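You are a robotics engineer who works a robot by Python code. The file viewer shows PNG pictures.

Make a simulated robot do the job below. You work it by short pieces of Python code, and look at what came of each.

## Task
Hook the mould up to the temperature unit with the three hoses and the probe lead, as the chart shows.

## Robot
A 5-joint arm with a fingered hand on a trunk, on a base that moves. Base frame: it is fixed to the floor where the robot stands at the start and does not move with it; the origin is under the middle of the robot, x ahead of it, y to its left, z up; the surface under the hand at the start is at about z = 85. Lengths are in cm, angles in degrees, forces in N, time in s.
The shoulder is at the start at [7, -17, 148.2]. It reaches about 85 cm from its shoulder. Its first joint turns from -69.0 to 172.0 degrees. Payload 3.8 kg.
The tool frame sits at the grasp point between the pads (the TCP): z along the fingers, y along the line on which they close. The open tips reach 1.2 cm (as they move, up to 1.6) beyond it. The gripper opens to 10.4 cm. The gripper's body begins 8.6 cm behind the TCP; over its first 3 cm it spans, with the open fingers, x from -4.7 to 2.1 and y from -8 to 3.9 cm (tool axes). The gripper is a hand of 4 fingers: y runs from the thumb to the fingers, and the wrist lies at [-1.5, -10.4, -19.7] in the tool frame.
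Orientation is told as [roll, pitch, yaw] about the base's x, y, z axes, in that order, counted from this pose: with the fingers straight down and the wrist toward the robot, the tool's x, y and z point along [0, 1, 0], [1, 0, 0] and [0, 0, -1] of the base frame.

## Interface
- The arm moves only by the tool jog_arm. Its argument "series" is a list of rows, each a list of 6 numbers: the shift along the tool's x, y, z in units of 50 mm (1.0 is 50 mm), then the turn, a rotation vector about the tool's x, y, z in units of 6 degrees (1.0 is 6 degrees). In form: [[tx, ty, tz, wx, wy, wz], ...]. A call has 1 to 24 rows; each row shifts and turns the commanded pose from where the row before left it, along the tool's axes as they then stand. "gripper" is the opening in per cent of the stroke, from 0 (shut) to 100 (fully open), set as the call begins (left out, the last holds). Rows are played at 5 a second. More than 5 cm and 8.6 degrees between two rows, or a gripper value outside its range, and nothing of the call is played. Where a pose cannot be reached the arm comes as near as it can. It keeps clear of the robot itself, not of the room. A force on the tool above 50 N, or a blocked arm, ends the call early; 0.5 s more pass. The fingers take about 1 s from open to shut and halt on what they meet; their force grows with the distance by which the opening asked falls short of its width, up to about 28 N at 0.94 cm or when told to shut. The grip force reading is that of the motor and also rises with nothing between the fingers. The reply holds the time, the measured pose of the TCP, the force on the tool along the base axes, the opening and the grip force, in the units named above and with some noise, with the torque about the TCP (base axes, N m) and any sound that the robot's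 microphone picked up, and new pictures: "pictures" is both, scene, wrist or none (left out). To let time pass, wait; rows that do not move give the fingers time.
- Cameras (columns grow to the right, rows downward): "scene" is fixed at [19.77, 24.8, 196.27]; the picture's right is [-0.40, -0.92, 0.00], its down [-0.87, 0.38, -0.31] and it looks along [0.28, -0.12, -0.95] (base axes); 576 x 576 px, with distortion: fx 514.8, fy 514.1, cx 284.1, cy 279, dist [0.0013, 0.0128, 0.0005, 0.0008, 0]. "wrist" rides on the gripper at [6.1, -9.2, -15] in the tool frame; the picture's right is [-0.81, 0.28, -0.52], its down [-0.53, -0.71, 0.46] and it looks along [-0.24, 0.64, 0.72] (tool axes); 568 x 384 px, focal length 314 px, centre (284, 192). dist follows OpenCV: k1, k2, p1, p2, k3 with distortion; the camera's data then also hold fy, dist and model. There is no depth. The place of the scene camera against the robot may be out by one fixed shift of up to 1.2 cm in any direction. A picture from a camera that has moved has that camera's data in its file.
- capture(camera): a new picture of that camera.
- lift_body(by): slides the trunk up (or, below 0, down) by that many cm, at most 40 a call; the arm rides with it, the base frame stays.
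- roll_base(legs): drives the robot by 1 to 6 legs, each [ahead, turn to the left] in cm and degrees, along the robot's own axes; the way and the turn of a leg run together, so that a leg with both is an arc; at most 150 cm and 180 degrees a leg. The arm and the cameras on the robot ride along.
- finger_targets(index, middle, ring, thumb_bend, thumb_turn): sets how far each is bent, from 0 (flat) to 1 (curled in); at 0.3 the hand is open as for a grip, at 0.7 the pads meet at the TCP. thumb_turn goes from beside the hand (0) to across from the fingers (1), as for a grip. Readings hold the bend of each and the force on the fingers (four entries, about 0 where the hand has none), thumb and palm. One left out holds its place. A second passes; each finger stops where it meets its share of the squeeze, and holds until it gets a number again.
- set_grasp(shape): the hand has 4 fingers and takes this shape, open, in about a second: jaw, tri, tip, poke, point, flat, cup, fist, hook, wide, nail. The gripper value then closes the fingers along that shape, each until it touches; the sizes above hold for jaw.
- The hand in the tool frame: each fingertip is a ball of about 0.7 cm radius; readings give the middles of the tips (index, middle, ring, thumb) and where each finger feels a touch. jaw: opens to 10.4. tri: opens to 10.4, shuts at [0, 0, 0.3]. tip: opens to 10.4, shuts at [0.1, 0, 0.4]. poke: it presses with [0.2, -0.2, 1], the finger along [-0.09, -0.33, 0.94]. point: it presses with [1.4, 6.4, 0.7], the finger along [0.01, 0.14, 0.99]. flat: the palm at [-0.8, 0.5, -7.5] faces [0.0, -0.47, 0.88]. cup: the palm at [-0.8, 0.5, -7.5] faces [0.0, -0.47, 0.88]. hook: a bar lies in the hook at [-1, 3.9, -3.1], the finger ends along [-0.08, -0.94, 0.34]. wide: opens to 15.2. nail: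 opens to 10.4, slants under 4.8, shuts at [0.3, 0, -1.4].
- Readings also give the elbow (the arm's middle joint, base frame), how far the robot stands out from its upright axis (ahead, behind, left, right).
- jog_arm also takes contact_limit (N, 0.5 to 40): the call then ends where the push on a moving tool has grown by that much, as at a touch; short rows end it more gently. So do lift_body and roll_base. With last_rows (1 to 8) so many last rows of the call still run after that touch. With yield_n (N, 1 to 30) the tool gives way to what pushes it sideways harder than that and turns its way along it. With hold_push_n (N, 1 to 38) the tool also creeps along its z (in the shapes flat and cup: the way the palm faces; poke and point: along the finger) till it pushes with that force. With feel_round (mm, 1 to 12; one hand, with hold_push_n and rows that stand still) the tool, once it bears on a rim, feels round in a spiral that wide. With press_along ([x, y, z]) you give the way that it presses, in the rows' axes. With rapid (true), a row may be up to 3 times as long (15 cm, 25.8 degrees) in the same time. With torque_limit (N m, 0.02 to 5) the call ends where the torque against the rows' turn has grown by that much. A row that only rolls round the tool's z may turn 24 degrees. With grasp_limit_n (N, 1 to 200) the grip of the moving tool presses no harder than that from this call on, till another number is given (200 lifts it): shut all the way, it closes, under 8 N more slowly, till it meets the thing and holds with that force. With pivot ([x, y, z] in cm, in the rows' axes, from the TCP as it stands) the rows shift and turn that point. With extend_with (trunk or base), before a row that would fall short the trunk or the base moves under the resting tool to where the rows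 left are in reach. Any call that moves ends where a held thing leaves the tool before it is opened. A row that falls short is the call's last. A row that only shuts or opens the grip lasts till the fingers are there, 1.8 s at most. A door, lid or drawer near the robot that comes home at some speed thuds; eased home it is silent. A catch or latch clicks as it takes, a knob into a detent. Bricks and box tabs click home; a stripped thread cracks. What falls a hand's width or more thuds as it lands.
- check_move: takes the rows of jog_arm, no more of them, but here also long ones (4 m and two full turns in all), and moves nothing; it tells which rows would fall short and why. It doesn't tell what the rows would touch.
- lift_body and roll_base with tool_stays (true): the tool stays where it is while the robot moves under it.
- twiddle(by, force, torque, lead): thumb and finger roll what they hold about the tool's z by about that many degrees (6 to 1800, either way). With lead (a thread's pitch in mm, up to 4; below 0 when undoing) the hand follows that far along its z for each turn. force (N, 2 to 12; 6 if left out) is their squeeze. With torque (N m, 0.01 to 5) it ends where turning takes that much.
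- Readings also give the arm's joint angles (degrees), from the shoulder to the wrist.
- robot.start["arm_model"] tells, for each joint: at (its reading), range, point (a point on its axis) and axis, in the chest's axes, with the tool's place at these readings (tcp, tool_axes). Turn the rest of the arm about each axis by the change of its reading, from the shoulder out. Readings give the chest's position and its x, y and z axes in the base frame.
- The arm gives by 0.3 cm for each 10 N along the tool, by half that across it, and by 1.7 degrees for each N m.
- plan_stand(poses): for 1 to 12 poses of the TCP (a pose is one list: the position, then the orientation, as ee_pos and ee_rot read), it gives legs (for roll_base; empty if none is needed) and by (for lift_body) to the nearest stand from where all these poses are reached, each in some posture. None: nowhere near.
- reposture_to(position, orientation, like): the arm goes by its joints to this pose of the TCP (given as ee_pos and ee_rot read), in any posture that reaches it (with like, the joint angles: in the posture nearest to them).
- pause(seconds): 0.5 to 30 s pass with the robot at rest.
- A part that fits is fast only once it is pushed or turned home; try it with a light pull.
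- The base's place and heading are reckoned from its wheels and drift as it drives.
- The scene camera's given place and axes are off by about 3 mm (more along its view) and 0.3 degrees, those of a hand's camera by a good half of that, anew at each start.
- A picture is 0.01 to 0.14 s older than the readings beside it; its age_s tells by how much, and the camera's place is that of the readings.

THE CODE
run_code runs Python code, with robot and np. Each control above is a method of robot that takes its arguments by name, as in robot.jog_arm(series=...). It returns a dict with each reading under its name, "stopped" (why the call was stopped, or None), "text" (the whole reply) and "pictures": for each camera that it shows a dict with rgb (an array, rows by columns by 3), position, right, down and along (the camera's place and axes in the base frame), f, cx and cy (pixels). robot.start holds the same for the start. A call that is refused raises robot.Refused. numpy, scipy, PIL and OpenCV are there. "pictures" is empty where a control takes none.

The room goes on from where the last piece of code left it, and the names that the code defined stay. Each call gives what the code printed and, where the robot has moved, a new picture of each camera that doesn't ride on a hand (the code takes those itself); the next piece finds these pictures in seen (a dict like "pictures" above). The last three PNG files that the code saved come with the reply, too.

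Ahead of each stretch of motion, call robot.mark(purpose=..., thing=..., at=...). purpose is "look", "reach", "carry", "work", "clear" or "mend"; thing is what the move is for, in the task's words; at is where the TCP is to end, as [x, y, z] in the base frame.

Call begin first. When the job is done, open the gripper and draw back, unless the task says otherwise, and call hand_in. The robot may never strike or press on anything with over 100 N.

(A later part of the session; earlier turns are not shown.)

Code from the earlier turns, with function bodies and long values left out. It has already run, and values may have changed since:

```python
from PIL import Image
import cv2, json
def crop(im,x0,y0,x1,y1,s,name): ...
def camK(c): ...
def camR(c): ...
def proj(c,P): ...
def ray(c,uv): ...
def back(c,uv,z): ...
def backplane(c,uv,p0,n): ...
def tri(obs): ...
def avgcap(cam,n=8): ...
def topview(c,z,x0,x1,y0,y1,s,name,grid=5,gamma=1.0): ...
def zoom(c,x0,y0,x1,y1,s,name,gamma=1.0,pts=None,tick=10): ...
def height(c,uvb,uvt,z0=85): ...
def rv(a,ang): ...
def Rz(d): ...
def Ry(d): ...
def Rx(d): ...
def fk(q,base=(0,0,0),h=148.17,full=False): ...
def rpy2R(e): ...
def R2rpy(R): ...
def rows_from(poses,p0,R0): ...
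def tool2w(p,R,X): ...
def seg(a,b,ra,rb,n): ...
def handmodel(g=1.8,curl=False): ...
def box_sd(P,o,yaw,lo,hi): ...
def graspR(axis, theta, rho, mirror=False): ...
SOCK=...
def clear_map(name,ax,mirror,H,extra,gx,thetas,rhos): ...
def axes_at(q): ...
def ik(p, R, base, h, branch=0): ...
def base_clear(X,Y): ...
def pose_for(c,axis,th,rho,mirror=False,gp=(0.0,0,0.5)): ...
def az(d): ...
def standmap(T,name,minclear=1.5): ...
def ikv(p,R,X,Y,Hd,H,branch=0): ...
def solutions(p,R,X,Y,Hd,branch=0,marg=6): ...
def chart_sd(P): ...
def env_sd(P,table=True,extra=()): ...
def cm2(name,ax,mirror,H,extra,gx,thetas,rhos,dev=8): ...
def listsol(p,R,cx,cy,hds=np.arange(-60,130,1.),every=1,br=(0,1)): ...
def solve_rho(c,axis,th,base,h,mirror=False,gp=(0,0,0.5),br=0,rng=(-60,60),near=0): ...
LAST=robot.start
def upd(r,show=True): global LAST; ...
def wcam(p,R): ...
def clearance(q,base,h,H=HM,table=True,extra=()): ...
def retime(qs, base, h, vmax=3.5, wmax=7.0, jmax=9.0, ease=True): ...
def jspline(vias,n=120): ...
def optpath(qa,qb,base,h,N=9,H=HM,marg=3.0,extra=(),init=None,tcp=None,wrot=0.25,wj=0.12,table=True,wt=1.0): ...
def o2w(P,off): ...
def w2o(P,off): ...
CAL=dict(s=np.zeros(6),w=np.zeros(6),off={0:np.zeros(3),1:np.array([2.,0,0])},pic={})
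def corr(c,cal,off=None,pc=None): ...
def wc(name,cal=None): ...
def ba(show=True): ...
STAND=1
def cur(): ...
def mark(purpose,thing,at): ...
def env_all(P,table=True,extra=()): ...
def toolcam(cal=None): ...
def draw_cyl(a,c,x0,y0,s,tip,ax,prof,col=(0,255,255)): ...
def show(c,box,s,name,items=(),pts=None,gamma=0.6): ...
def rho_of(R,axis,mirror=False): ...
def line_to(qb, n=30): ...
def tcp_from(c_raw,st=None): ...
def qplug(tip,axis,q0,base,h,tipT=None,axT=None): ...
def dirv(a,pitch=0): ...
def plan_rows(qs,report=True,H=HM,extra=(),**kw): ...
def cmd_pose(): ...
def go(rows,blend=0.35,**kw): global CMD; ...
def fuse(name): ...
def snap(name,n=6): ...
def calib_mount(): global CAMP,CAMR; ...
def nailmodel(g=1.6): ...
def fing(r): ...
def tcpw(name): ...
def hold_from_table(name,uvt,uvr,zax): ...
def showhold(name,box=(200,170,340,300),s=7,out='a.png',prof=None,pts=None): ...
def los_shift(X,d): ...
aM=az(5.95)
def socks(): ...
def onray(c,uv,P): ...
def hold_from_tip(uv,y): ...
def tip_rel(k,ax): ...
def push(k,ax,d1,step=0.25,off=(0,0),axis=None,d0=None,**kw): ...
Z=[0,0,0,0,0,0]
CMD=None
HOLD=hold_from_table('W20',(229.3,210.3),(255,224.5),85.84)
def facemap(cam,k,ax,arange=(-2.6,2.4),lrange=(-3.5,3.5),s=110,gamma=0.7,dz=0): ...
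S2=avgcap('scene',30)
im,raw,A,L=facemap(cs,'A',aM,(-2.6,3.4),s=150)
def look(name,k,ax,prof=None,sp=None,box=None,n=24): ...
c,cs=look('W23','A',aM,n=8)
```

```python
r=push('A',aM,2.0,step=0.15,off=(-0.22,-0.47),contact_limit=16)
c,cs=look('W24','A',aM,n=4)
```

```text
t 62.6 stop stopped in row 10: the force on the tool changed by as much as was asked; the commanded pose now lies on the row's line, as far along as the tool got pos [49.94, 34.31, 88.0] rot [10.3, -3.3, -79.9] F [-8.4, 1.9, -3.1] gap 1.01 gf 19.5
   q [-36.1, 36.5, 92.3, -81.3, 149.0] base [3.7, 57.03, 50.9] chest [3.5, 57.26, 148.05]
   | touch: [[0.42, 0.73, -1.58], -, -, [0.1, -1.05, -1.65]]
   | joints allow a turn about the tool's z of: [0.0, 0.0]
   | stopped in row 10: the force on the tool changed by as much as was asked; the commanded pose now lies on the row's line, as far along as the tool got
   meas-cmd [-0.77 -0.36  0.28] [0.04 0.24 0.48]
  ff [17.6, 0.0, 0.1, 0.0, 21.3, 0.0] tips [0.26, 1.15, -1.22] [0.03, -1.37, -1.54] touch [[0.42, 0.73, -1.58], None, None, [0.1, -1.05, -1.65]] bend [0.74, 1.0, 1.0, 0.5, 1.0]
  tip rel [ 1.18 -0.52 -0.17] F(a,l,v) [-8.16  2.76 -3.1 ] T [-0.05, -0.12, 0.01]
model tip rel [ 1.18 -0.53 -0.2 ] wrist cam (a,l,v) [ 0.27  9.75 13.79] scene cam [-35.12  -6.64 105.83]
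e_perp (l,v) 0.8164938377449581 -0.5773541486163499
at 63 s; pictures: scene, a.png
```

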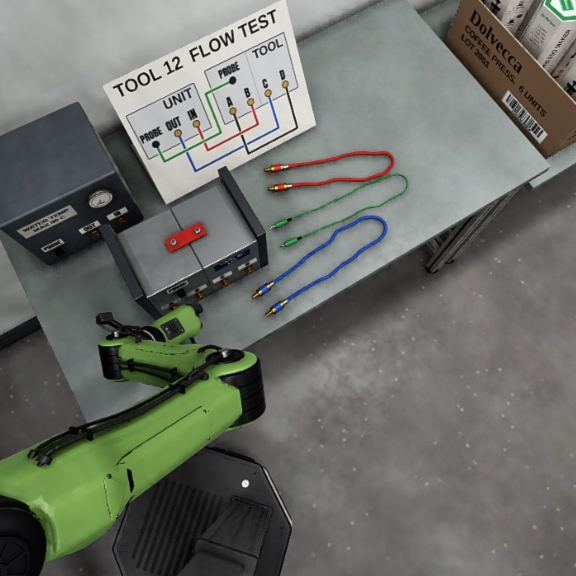

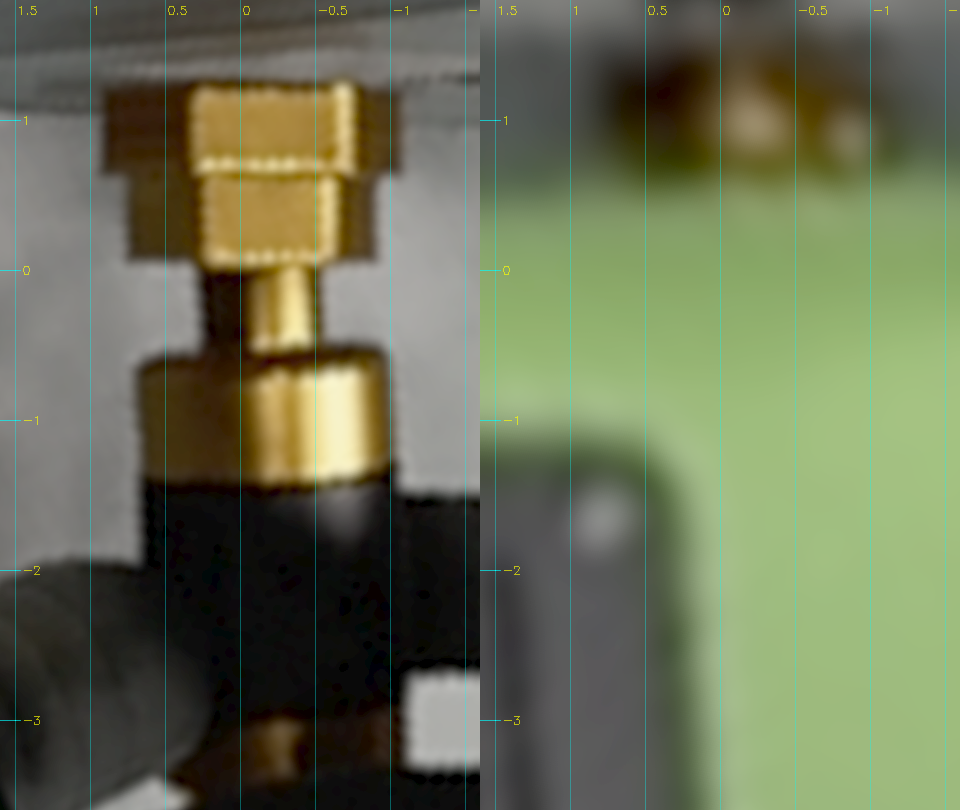

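```python
print(LAST['chest axes'])
r=push('A',aM,2.2,step=0.15,off=(-0.25,-0.45),contact_limit=18,grasp_limit_n=28)
c,cs=look('W25','A',aM,n=4)
```

```text
[[0.634, 0.7734, 0.0006], [-0.7734, 0.634, -0.0012], [-0.0013, 0.0003, 1.0]]
t 64.3 stop None pos [50.19, 34.33, 87.84] rot [9.9, -3.9, -80.0] F [-23.7, 4.2, -3.6] gap 1.01 gf 27.9
   q [-34.5, 36.2, 90.8, -81.9, 147.7] base [3.68, 57.02, 50.8] chest [3.24, 57.03, 148.07]
   | touch: [[0.35, 0.83, -1.53], -, -, [-0.13, -0.96, -1.6]]
   | joints allow a turn about the tool's z of: [0.0, 0.0]
   meas-cmd [-0.73 -0.32  0.1 ] [-0.01 -0.14  0.58]
  ff [24.7, 0.1, 0.1, 0.0, 31.8, 0.1] tips [0.24, 1.16, -1.49] [-0.1, -1.41, -1.55] touch [[0.35, 0.83, -1.53], None, None, [-0.13, -0.96, -1.6]] bend [0.74, 1.0, 1.0, 0.5, 1.0]
  tip rel [ 1.45 -0.52 -0.36] F(a,l,v) [-23.14   6.63  -3.6 ] T [-0.03, -0.39, -0.08]
model tip rel [ 1.48 -0.46 -0.37] wrist cam (a,l,v) [ 0.69  9.99 13.51] scene cam [-35.12  -6.64 105.83]
e_perp (l,v) 0.8038321075089584 -0.5948562372016508
at 64 s; pictures: scene, a.png
```

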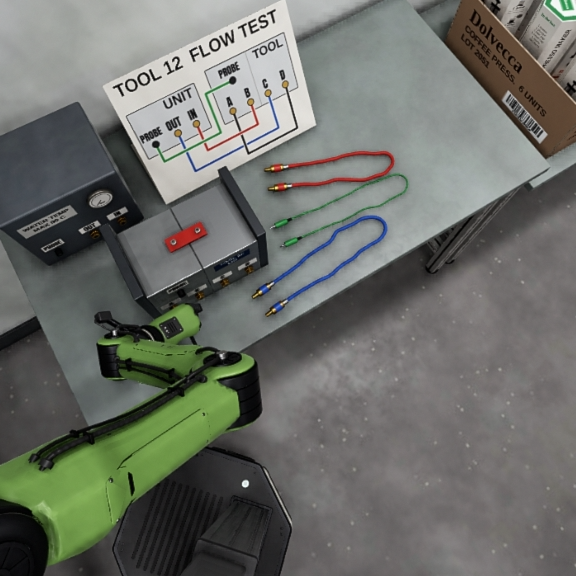

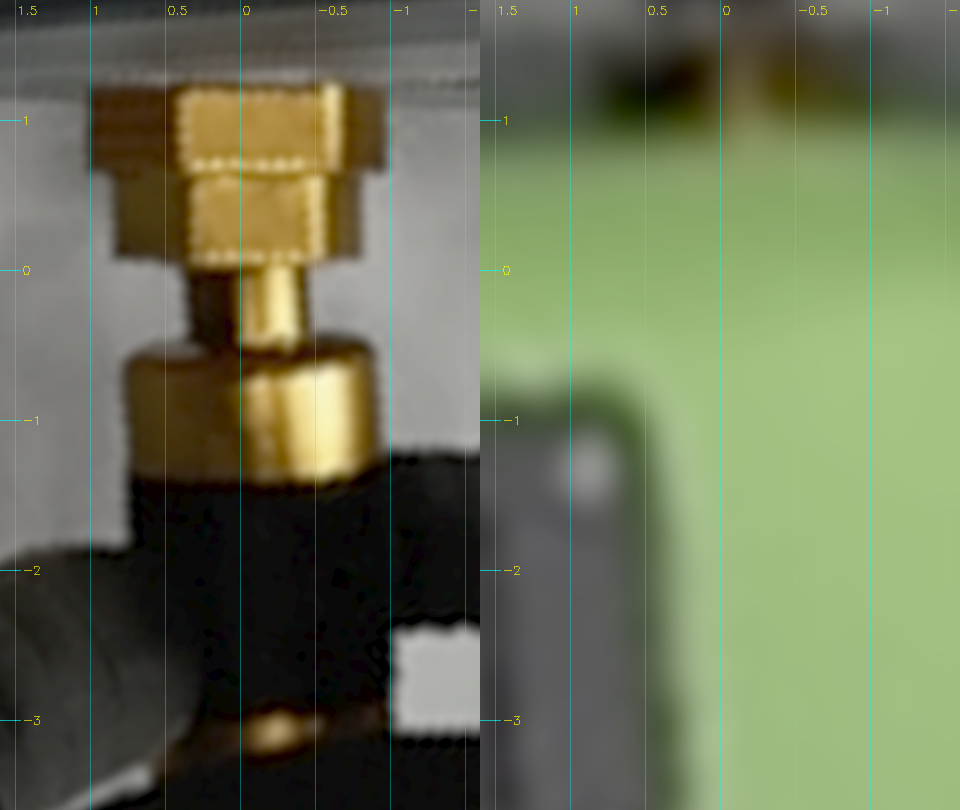

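```python
def nudge(ax,da,dl=0,dv=0,step=0.15,still=0,**kw):
    p0,R0,q0,base,h=cur(); l=np.cross([0,0,1],ax); pa,Ra=fk(q0,base,h); t0=pa+Ra@HOLD['tip']; a0=Ra@HOLD['ax']
    D=ax*da+l*dl+np.array([0,0,dv]); n=max(1,int(np.ceil(np.linalg.norm(D)/step))); q=q0; poses=[]
    for t in np.linspace(0,1,n+1)[1:]:
        q=qplug(t0+D*t,a0,q,base,h); poses.append(fk(q,base,h))
    global CMD
    r=upd(robot.jog_arm(series=rows_from(poses,pa,Ra)+[Z]*still,**kw)); CMD=None; fing(r)
    F=np.array(r.get('mean force',r['force']))@Rz(np.degrees(np.arctan2(ax[1],ax[0])))
    print('  F(a,l,v)',F,'T',r['torque']); return r
r=nudge(aM,-1.15,-0.3,0.3,step=0.3,still=2); print(tip_rel('A',aM))
r=nudge(aM,-0.5,step=0.1,still=2,contact_limit=6); print(tip_rel('A',aM))
c,cs=look('W26','A',aM,n=4)
```

```text
t 65.7 stop None pos [50.04, 34.35, 87.87] rot [9.9, -3.6, -79.6] F [-5.0, 3.1, -4.2] gap 0.98 gf 28.4
   q [-35.6, 36.4, 92.0, -81.8, 148.2] base [3.69, 57.03, 50.8] chest [3.76, 57.13, 148.19]
   | mean force: [-6.37, 3.82, -4.02]
   | touch: [[0.4, 0.86, -1.38], -, -, [0.13, -0.85, -1.59]]
   | joints allow a turn about the tool's z of: [0.0, 0.0]
  ff [24.3, 0.1, 0.1, 0.0, 28.4, 0.0] tips [0.24, 1.16, -1.49] [0.13, -1.41, -1.56] touch [[0.4, 0.86, -1.38], None, None, [0.13, -0.85, -1.59]] bend [0.74, 1.0, 1.0, 0.5, 1.0]
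  F(a,l,v) [-5.94  4.46 -4.02] T [-0.06, -0.09, -0.03]
[ 1.3  -0.47 -0.33]
t 67.4 stop None pos [49.84, 34.55, 87.82] rot [9.6, -3.4, -79.4] F [4.9, 3.3, -1.9] gap 0.98 gf 27.9
   q [-36.1, 36.3, 92.6, -81.6, 148.4] base [3.69, 57.02, 50.8] chest [3.83, 57.18, 148.09]
   | mean force: [4.06, 2.65, -1.36]
   | touch: [[0.45, 0.82, -1.49], -, -, [0.26, -0.86, -1.6]]
   | joints allow a turn about the tool's z of: [0.0, 0.0]
  ff [25.0, 0.1, 0.0, 0.0, 27.5, 0.1] tips [0.39, 1.25, -1.45] [0.29, -1.38, -1.61] touch [[0.45, 0.82, -1.49], None, None, [0.26, -0.86, -1.6]] bend [0.74, 1.0, 1.0, 0.5, 1.0]
  F(a,l,v) [ 4.31  2.21 -1.36] T [-0.05, 0.08, 0.0]
[ 1.13 -0.24 -0.4 ]
model tip rel [ 1.12 -0.31 -0.35] wrist cam (a,l,v) [ 0.29 10.01 13.62] scene cam [-35.12  -6.64 105.83]
e_perp (l,v) 0.8059093687787344 -0.5920389255063067
at 67 s; pictures: scene, a.png
```

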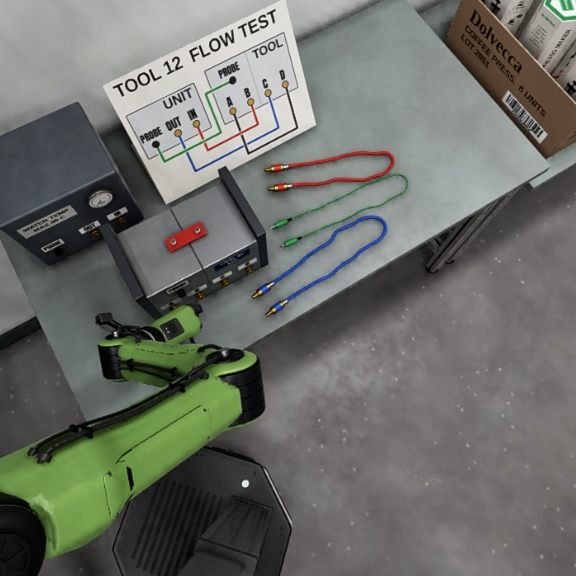

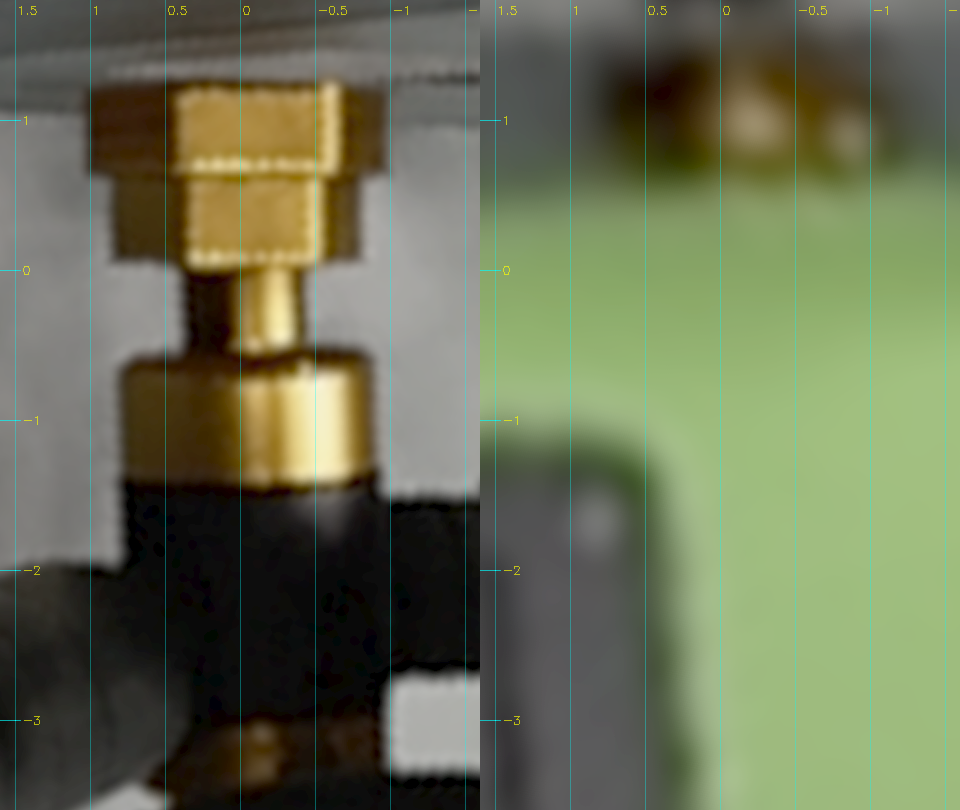

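```python
r=nudge(aM,-0.05,0.3,-0.1,step=0.16,still=3); print(tip_rel('A',aM))
c,cs=look('W27','A',aM,n=2)
```

```text
t 68.6 stop None pos [49.69, 34.68, 87.64] rot [9.4, -3.1, -79.6] F [5.9, -1.6, 0.5] gap 0.98 gf 28.3
   q [-35.9, 35.9, 92.5, -81.7, 148.2] base [3.69, 57.02, 50.8] chest [3.82, 57.13, 148.16]
   | mean force: [4.41, -1.42, 0.12]
   | touch: [[0.43, 0.82, -1.56], -, -, [0.09, -0.9, -1.58]]
   | joints allow a turn about the tool's z of: [0.0, 0.0]
  ff [26.2, 0.0, 0.1, 0.0, 24.8, 0.0] tips [0.39, 1.25, -1.45] [0.21, -1.25, -1.7] touch [[0.43, 0.82, -1.56], None, None, [0.09, -0.9, -1.58]] bend [0.74, 1.0, 1.0, 0.5, 1.0]
  F(a,l,v) [ 4.24 -1.87  0.12] T [0.03, 0.03, -0.06]
[ 1.   -0.12 -0.59]
model tip rel [ 0.99 -0.19 -0.55] wrist cam (a,l,v) [ 0.26 10.06 13.48] scene cam [-35.12  -6.64 105.83]
e_perp (l,v) 0.8012773933090336 -0.5982930209954651
at 69 s; pictures: scene, a.png
```

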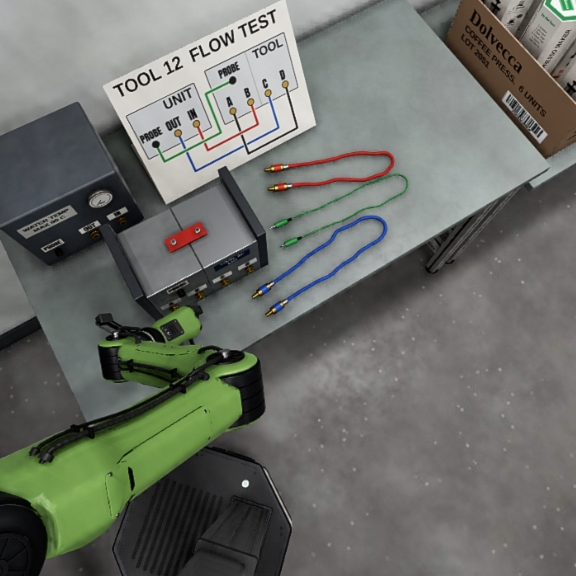

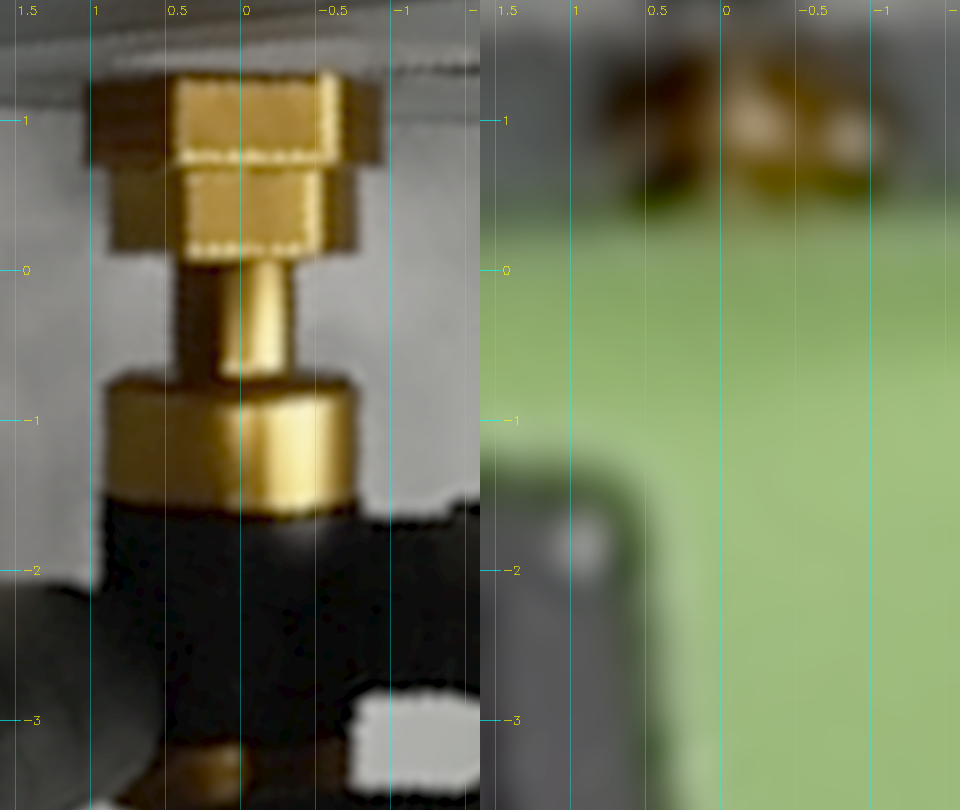

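```python
r=nudge(aM,1.0,0.05,-0.2,step=0.15,still=3); print(tip_rel('A',aM))
c,cs=look('W28','A',aM,n=2)
```

```text
t 70.7 stop None pos [50.02, 34.45, 87.74] rot [9.8, -3.3, -79.9] F [-9.2, -3.8, 0.1] gap 0.99 gf 27.9
   q [-35.1, 36.0, 91.4, -81.7, 148.0] base [3.69, 57.02, 50.8] chest [3.66, 57.08, 148.08]
   | mean force: [-8.49, -3.14, -0.38]
   | touch: [[0.36, 0.93, -1.51], -, -, [-0.08, -0.94, -1.65]]
   | joints allow a turn about the tool's z of: [0.0, 0.0]
  ff [28.0, 0.1, 0.1, 0.0, 26.5, 0.0] tips [0.28, 1.17, -1.44] [-0.09, -1.33, -1.6] touch [[0.36, 0.93, -1.51], None, None, [-0.08, -0.94, -1.65]] bend [0.74, 1.0, 1.0, 0.5, 1.0]
  F(a,l,v) [-8.77 -2.24 -0.38] T [0.09, -0.2, -0.1]
[ 1.29 -0.4  -0.46]
model tip rel [ 1.27 -0.38 -0.49] wrist cam (a,l,v) [ 0.5   9.93 13.49] scene cam [-35.12  -6.64 105.83]
e_perp (l,v) 0.8051646700864907 -0.5930513081045453
at 71 s; pictures: scene, a.png
```

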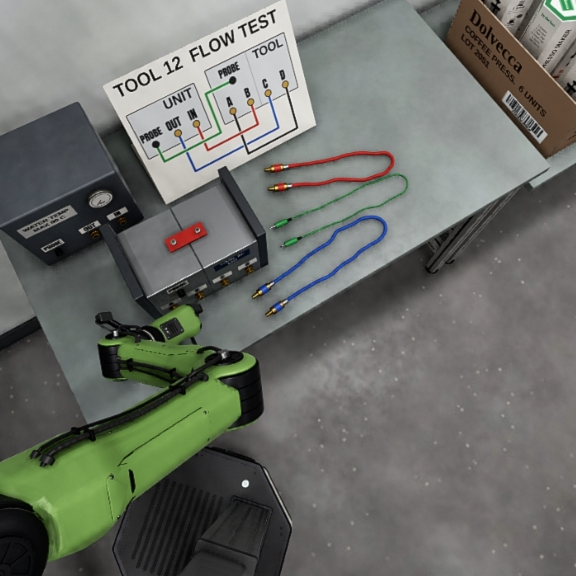

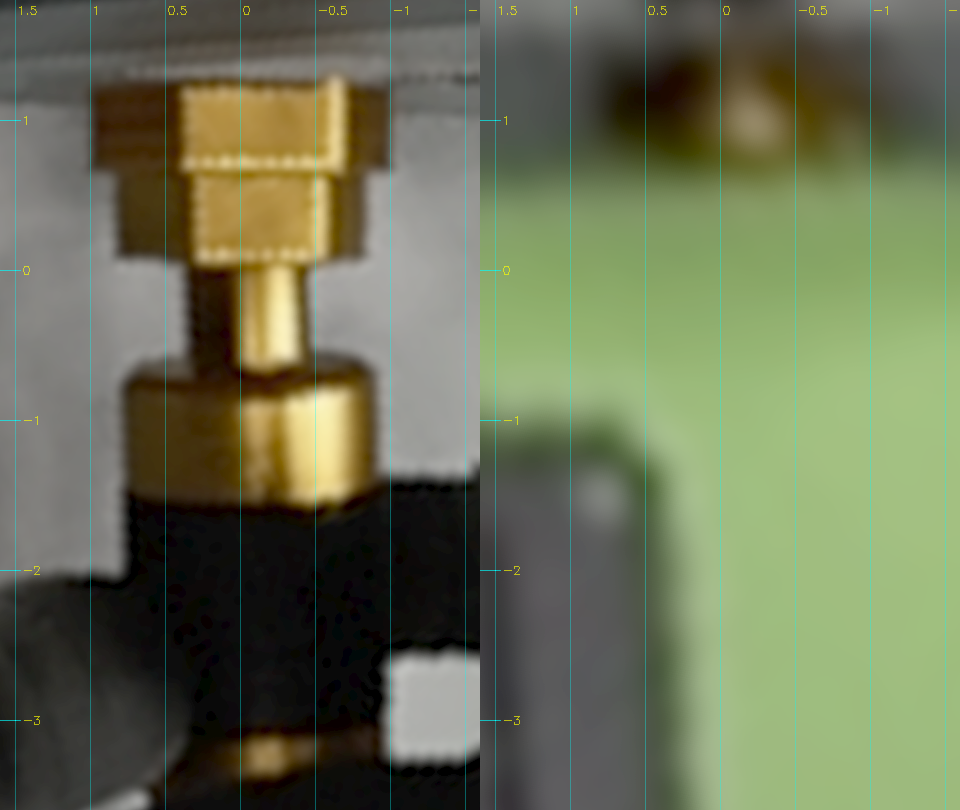

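```python
r=nudge(aM,0.7,-0.05,-0.15,step=0.12,still=3); print(tip_rel('A',aM))
c,cs=look('W29','A',aM,n=2)
```

```text
t 72.6 stop None pos [50.27, 34.47, 87.77] rot [9.9, -3.8, -80.0] F [-23.1, 2.7, -3.2] gap 0.95 gf 28.2
   q [-34.4, 36.2, 90.5, -81.5, 147.7] base [3.69, 57.02, 50.8] chest [3.15, 57.08, 148.17]
   | mean force: [-23.12, 2.23, -3.1]
   | touch: [[0.41, 0.76, -1.38], -, -, [-0.15, -0.92, -1.65]]
   | joints allow a turn about the tool's z of: [0.0, 0.0]
  ff [24.9, 0.0, 0.0, 0.0, 32.0, 0.0] tips [0.3, 1.23, -1.31] [-0.17, -1.37, -1.65] touch [[0.41, 0.76, -1.38], None, None, [-0.15, -0.92, -1.65]] bend [0.74, 1.0, 1.0, 0.5, 1.0]
  F(a,l,v) [-22.76   4.61  -3.1 ] T [0.01, -0.38, -0.13]
[ 1.54 -0.4  -0.43]
model tip rel [ 1.49 -0.41 -0.42] wrist cam (a,l,v) [ 0.7  10.01 13.48] scene cam [-35.12  -6.64 105.83]
e_perp (l,v) 0.8028453024262239 -0.5961874037348873
at 73 s; pictures: scene, a.png
```

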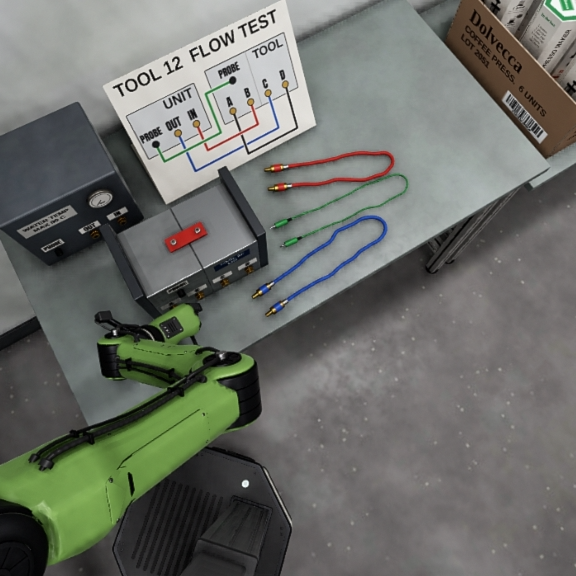

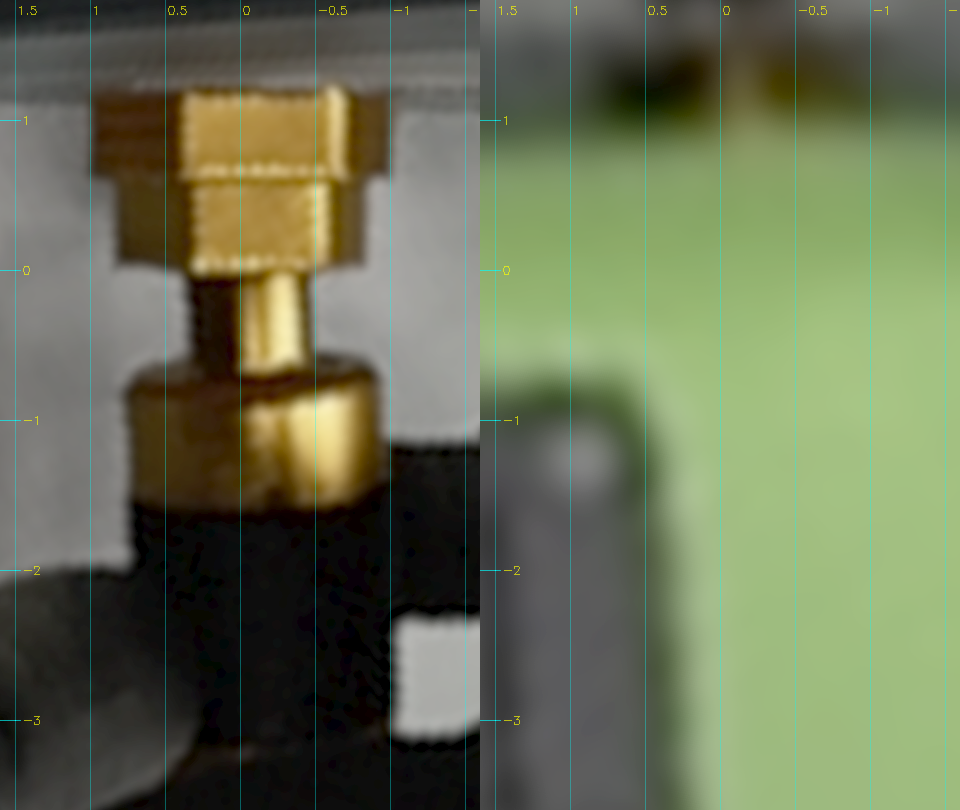

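```python
def wrench(r,k,ax,off=(0,0),d=0.45):
    p,R=cur()[:2]; Q=Rz(np.degrees(np.arctan2(ax[1],ax[0]))-CAL['off'][STAND][2])
    F=np.array(r.get('mean force',r['force']))@Q; T=np.array(r['torque'])@Q
    rr=(SOCK[k]-p)@Rz(np.degrees(np.arctan2(ax[1],ax[0])))+np.array([d,off[0],off[1]])
    print('  F',F,'M about hole',T-np.cross(rr/100,F)); return F
wrench(r,'A',aM,(-0.3,-0.4))
r=nudge(aM,0.0,0.55,-0.12,step=0.11,still=3); print(tip_rel('A',aM)); wrench(r,'A',aM,(-0.3,-0.4))
c,cs=look('W30','A',aM,n=2)
```

```text
F [-22.7    4.92  -3.1 ] M about hole [ 0.05 -0.09 -0.3 ]
t 74.5 stop None pos [50.39, 34.59, 87.49] rot [9.7, -3.4, -80.2] F [-15.6, -7.1, 2.5] gap 1.0 gf 28.3
   q [-33.9, 35.8, 90.4, -81.8, 147.4] base [3.69, 57.02, 50.8] chest [3.29, 56.95, 148.13]
   | mean force: [-16.79, -6.71, 1.77]
   | touch: [[0.37, 0.9, -1.42], -, -, [-0.15, -0.71, -1.62]]
   | joints allow a turn about the tool's z of: [0.0, 0.0]
  ff [28.7, 0.0, 0.1, 0.0, 25.7, 0.0] tips [0.34, 1.32, -1.34] [-0.21, -1.15, -1.74] touch [[0.37, 0.9, -1.42], None, None, [-0.15, -0.71, -1.62]] bend [0.74, 1.0, 1.0, 0.5, 1.0]
  F(a,l,v) [-17.4   -4.93   1.77] T [0.11, -0.27, -0.18]
[ 1.68 -0.32 -0.72]
  F [-17.46  -4.7    1.77] M about hole [-0.01  0.09 -0.08]
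model tip rel [ 1.67 -0.29 -0.65] wrist cam (a,l,v) [ 0.98 10.05 13.31] scene cam [-35.12  -6.64 105.83]
e_perp (l,v) 0.7981802697305762 -0.6024186725300145
at 75 s; pictures: scene, a.png
```

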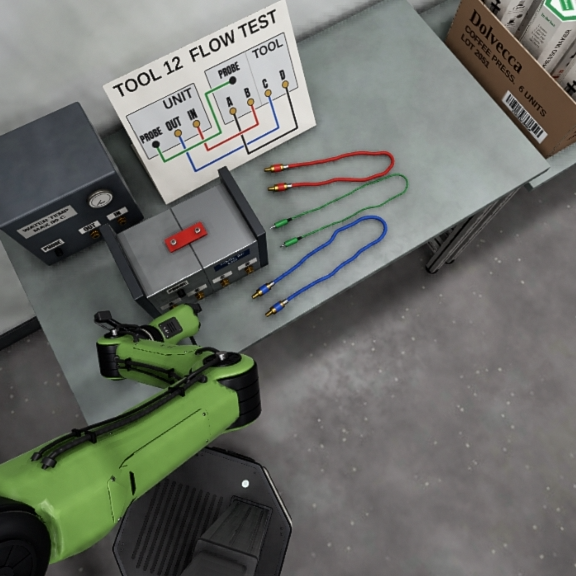

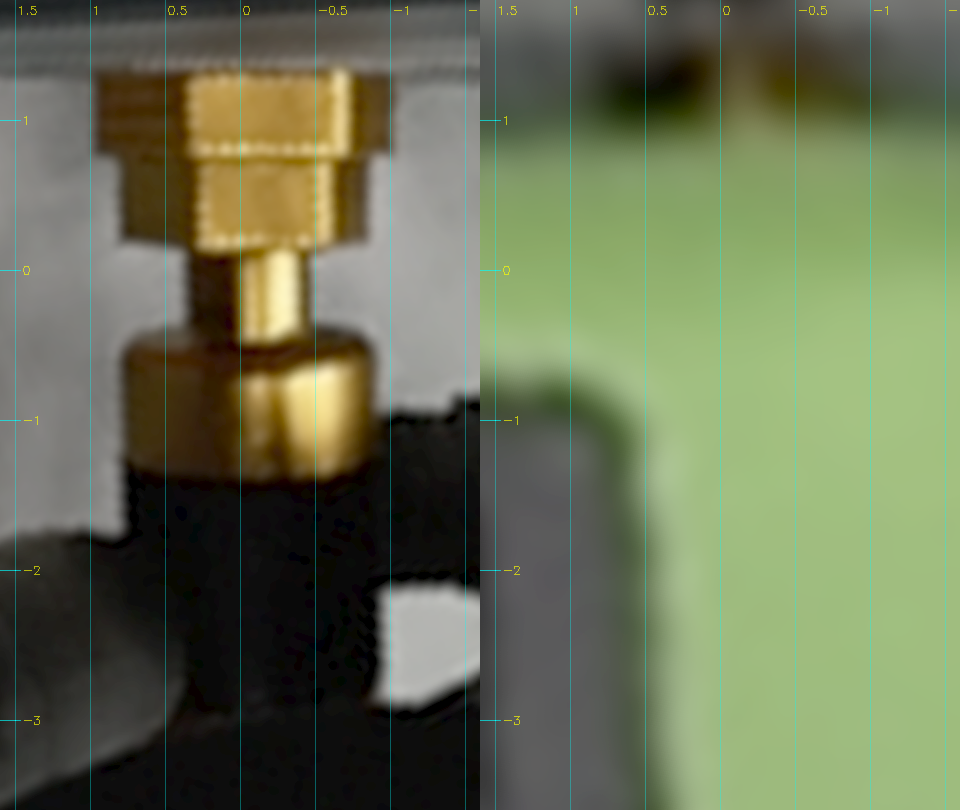

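```python
r=nudge(aM,0.25,0.3,0.08,step=0.08,still=3); print(tip_rel('A',aM)); wrench(r,'A',aM,(-0.3,-0.4))
c,cs=look('W31','A',aM,n=2)
```

```text
t 76.2 stop None pos [50.47, 34.97, 87.53] rot [9.6, -3.4, -80.2] F [-16.6, -8.6, -1.0] gap 0.96 gf 28.1
   q [-33.3, 35.6, 90.3, -82.2, 147.0] base [3.69, 57.02, 50.8] chest [3.45, 56.81, 148.08]
   | mean force: [-16.28, -8.39, -0.06]
   | touch: [[0.42, 0.99, -1.34], -, -, [-0.1, -0.69, -1.82]]
   | joints allow a turn about the tool's z of: [0.0, 0.0]
  ff [28.4, 0.0, 0.0, 0.0, 22.9, 0.0] tips [0.41, 1.28, -1.17] [-0.13, -1.13, -1.86] touch [[0.42, 0.99, -1.34], None, None, [-0.1, -0.69, -1.82]] bend [0.73, 1.0, 1.0, 0.5, 1.0]
  F(a,l,v) [-17.06  -6.66  -0.06] T [0.19, -0.3, -0.16]
[ 1.81  0.05 -0.69]
  F [-17.15  -6.43  -0.06] M about hole [ 0.03 -0.    0.04]
model tip rel [ 1.8   0.12 -0.69] wrist cam (a,l,v) [ 1.14 10.45 13.28] scene cam [-35.12  -6.64 105.83]
e_perp (l,v) 0.7859018377190761 -0.6183512767592374
at 76 s; pictures: scene, a.png
```

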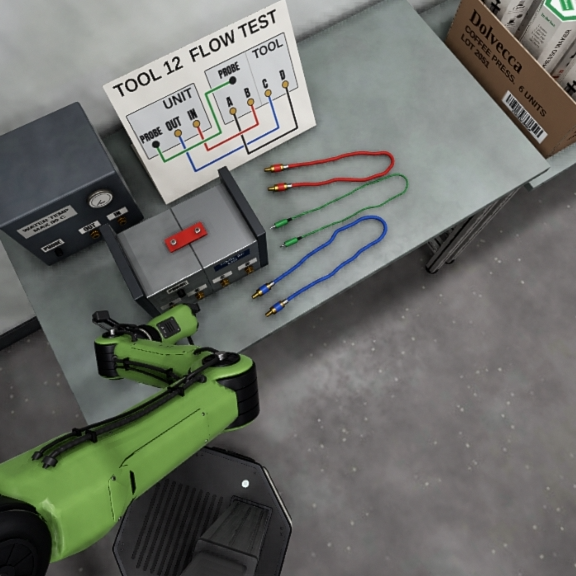

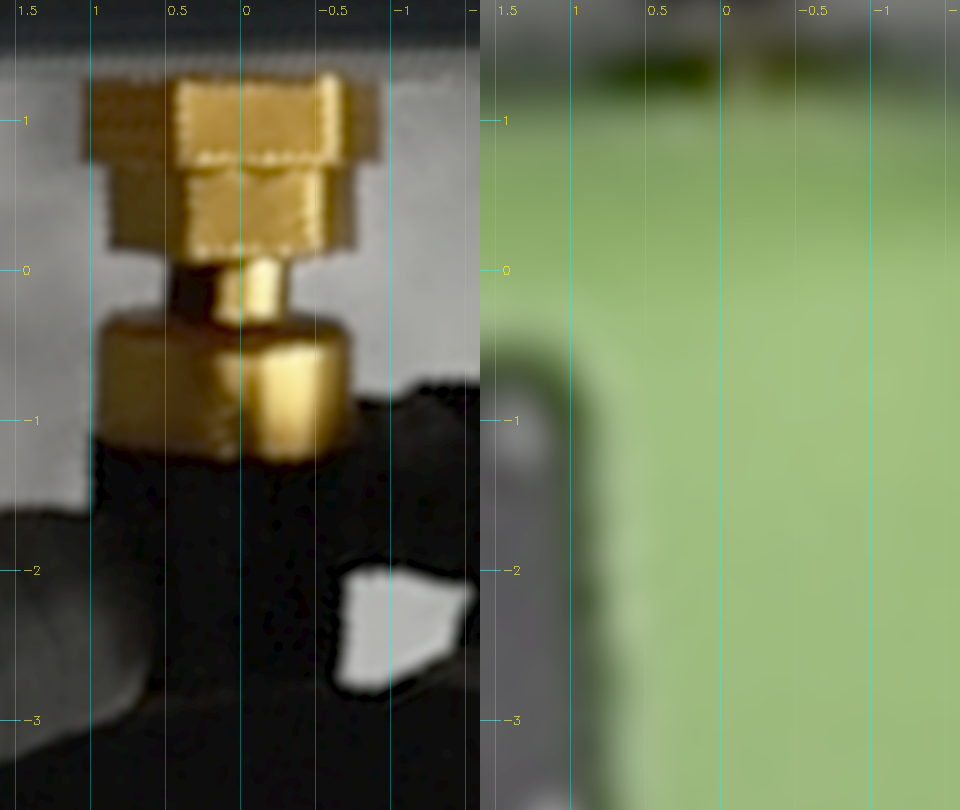

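```python
r=nudge(aM,0.35,0.12,-0.06,step=0.09,still=3); print(tip_rel('A',aM)); wrench(r,'A',aM,(-0.3,-0.4),0.55)
c,cs=look('W32','A',aM,n=2)
```

```text
t 77.9 stop None pos [50.85, 35.0, 87.33] rot [9.6, -3.4, -80.1] F [-16.0, -10.9, 0.5] gap 0.93 gf 27.6
   q [-32.6, 35.6, 89.5, -82.0, 146.4] base [3.69, 57.02, 50.8] chest [3.46, 56.79, 148.09]
   | mean force: [-16.08, -9.94, -0.49]
   | touch: [[0.36, 0.97, -1.41], [-1.11, 0.49, -3.05], -, [-0.05, -0.48, -1.92]]
   | joints allow a turn about the tool's z of: [0.0, 0.0]
  ff [24.5, 6.4, 0.0, 0.0, 18.7, 0.1] tips [0.41, 1.28, -1.17] [0.13, -1.04, -1.82] touch [[0.36, 0.97, -1.41], [-1.11, 0.49, -3.05], None, [-0.05, -0.48, -1.92]] bend [0.73, 1.0, 1.0, 0.5, 1.0]
  F(a,l,v) [-17.02  -8.22  -0.49] T [0.16, -0.19, -0.09]
[ 2.19  0.04 -0.89]
  F [-17.13  -7.99  -0.49] M about hole [-0.03  0.14  0.12]
model tip rel [ 2.14  0.02 -0.91] wrist cam (a,l,v) [ 1.46 10.36 13.06] scene cam [-35.12  -6.64 105.83]
e_perp (l,v) 0.7833698586579156 -0.6215558418567692
at 78 s; pictures: scene, a.png
```

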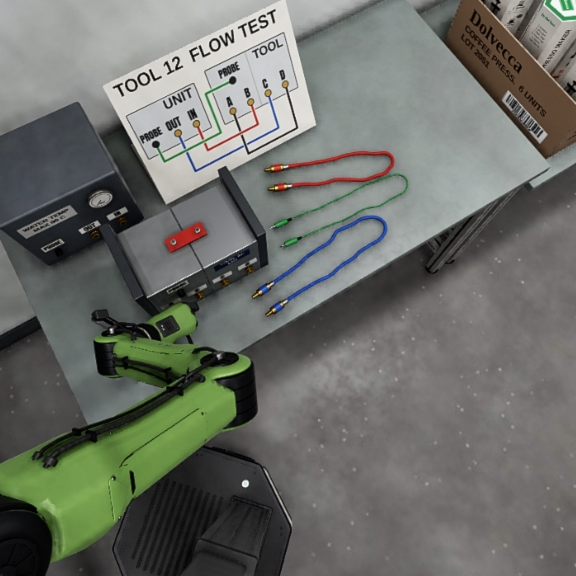

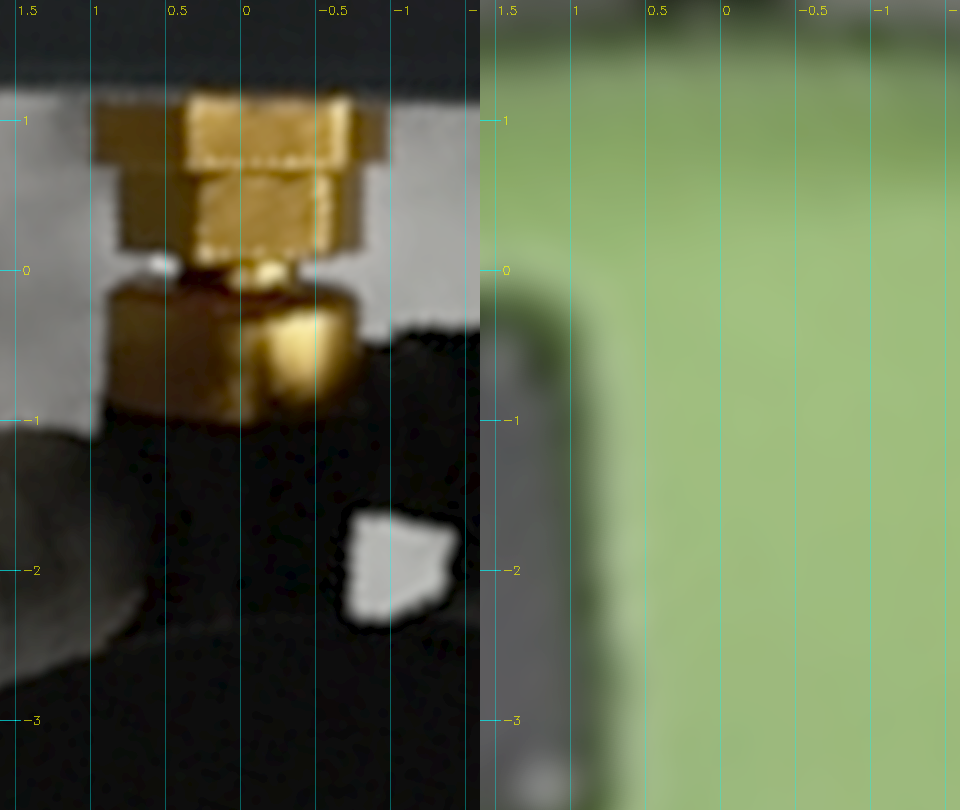

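```python
r=nudge(aM,0.5,-0.05,0.1,step=0.1,still=3); print(tip_rel('A',aM)); wrench(r,'A',aM,(-0.3,-0.4),0.7)
c,cs=look('W33','A',aM,n=2)
```

```text
t 79.8 stop None pos [50.95, 34.96, 87.45] rot [9.5, -3.8, -80.1] F [-20.6, -7.6, -5.3] gap 0.83 gf 27.6
   q [-32.1, 35.7, 89.0, -82.3, 146.1] base [3.68, 57.02, 50.8] chest [3.42, 56.8, 148.08]
   | mean force: [-20.77, -8.08, -4.95]
   | touch: [[0.45, 1.01, -1.32], [-1.1, 0.57, -2.96], -, [-0.01, -0.61, -1.92]]
   | joints allow a turn about the tool's z of: [0.0, 0.0]
   | heard: snap
  ff [24.3, 5.7, 0.1, 0.0, 18.8, 0.1] tips [0.41, 1.28, -1.17] [-0.02, -1.07, -1.76] touch [[0.45, 1.01, -1.32], [-1.1, 0.57, -2.96], None, [-0.01, -0.61, -1.92]] bend [0.73, 1.0, 1.0, 0.5, 1.0]
  F(a,l,v) [-21.5   -5.88  -4.95] T [0.16, -0.26, -0.11]
[ 2.29  0.   -0.77]
  F [-21.57  -5.59  -4.95] M about hole [0.01 0.04 0.05]
model tip rel [ 2.36 -0.01 -0.8 ] wrist cam (a,l,v) [ 1.71 10.41 13.1 ] scene cam [-35.12  -6.64 105.83]
e_perp (l,v) 0.7827776530764077 -0.6223014911151921
at 80 s; pictures: scene, a.png
```

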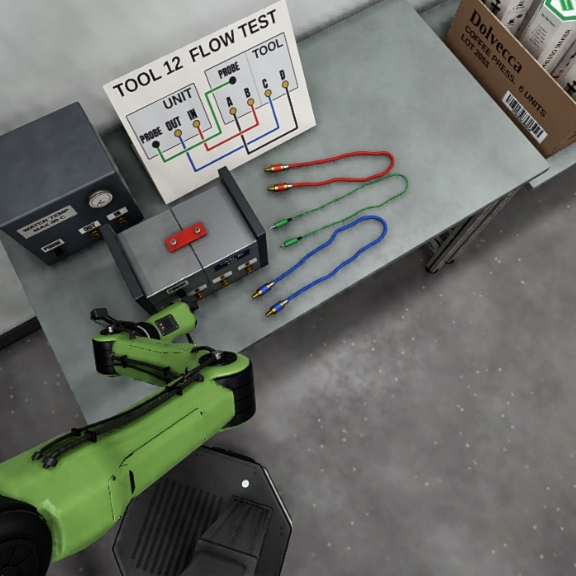

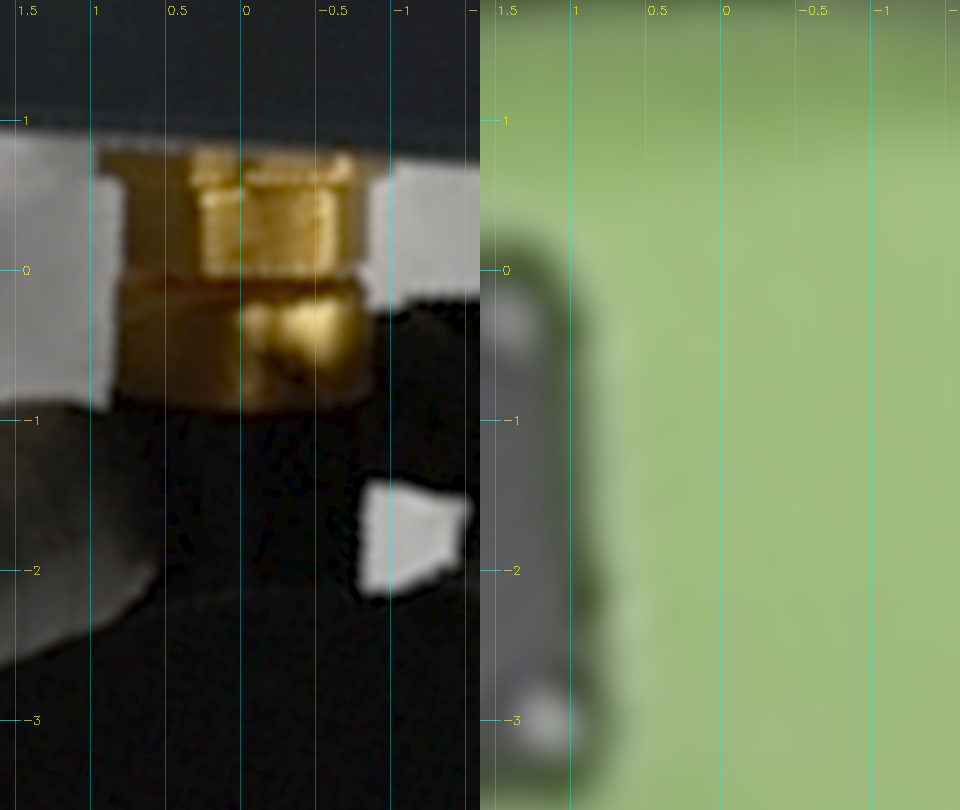

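```python
r=nudge(aM,-1.35,-0.9,0.3,step=0.35,still=2); print(tip_rel('A',aM)); wrench(r,'A',aM,(-0.3,-0.4),0.7)
c,cs=look('W34','A',aM,n=2)
```

```text
t 81.3 stop None pos [50.89, 34.83, 87.58] rot [9.6, -3.7, -79.5] F [-3.6, 3.4, -9.5] gap 0.7 gf 28.0
   q [-33.9, 36.2, 90.5, -81.6, 147.0] base [3.69, 57.03, 50.9] chest [3.85, 57.09, 148.07]
   | mean force: [-3.67, 2.01, -9.32]
   | touch: [[0.49, 0.89, -1.43], [-1.07, 0.39, -2.97], -, [0.17, -0.74, -1.85]]
   | joints allow a turn about the tool's z of: [0.0, 0.0]
  ff [23.7, 1.9, 0.1, 0.0, 23.9, 0.1] tips [0.4, 1.16, -1.15] [0.25, -1.19, -1.64] touch [[0.49, 0.89, -1.43], [-1.07, 0.39, -2.97], None, [0.17, -0.74, -1.85]] bend [0.73, 1.0, 1.0, 0.5, 1.0]
  F(a,l,v) [-3.44  2.38 -9.32] T [-0.07, 0.06, -0.06]
[ 2.21 -0.08 -0.64]
  F [-3.41  2.43 -9.32] M about hole [-0.03 -0.07 -0.11]
model tip rel [ 2.24 -0.14 -0.62] wrist cam (a,l,v) [ 1.43 10.24 13.31] scene cam [-35.12  -6.64 105.83]
e_perp (l,v) 0.79272874713538 -0.6095745511954799
at 81 s; pictures: scene, a.png
```

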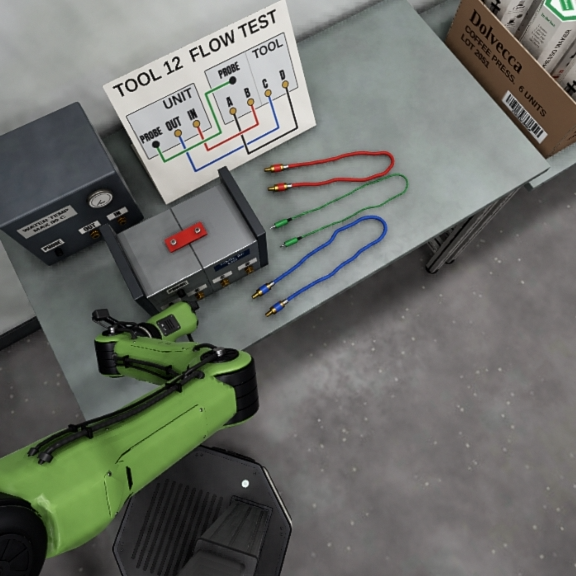

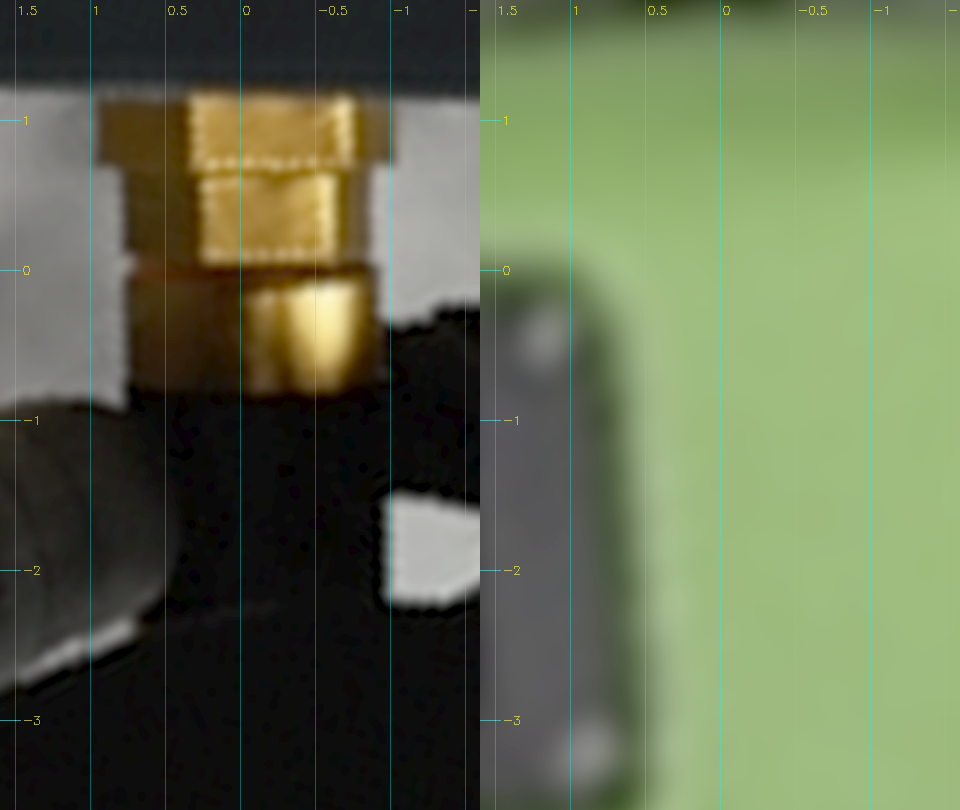

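```python
r=nudge(aM,-0.5,0.0,-0.3,step=0.25,still=2); wrench(r,'A',aM,(-0.3,-0.4),0.7)
c,cs=look('W35','A',aM,n=2)
```

```text
t 82.4 stop None pos [50.81, 34.88, 87.31] rot [9.6, -3.0, -79.4] F [6.5, -0.1, -0.1] gap 0.72 gf 28.6
   q [-34.1, 36.0, 90.5, -81.0, 147.1] base [3.69, 57.03, 50.8] chest [3.86, 57.13, 148.17]
   | mean force: [6.29, -0.19, -0.01]
   | touch: [[0.4, 0.74, -1.43], [-0.87, 0.41, -3.08], -, [0.27, -0.68, -1.77]]
   | joints allow a turn about the tool's z of: [0.0, 0.0]
  ff [22.5, 4.3, 0.1, 0.0, 21.2, 0.0] tips [0.4, 1.18, -1.21] [0.35, -1.02, -1.72] touch [[0.4, 0.74, -1.43], [-0.87, 0.41, -3.08], None, [0.27, -0.68, -1.77]] bend [0.74, 1.0, 1.0, 0.5, 1.0]
  F(a,l,v) [ 6.24 -0.84 -0.01] T [-0.01, 0.2, -0.02]
  F [ 6.22 -0.93 -0.01] M about hole [-0.01  0.07 -0.01]
model tip rel [ 2.13 -0.06 -0.89] wrist cam (a,l,v) [ 1.3  10.19 13.13] scene cam [-35.12  -6.64 105.83]
e_perp (l,v) 0.7901713846980101 -0.6128859460000934
at 82 s; pictures: scene, a.png
```

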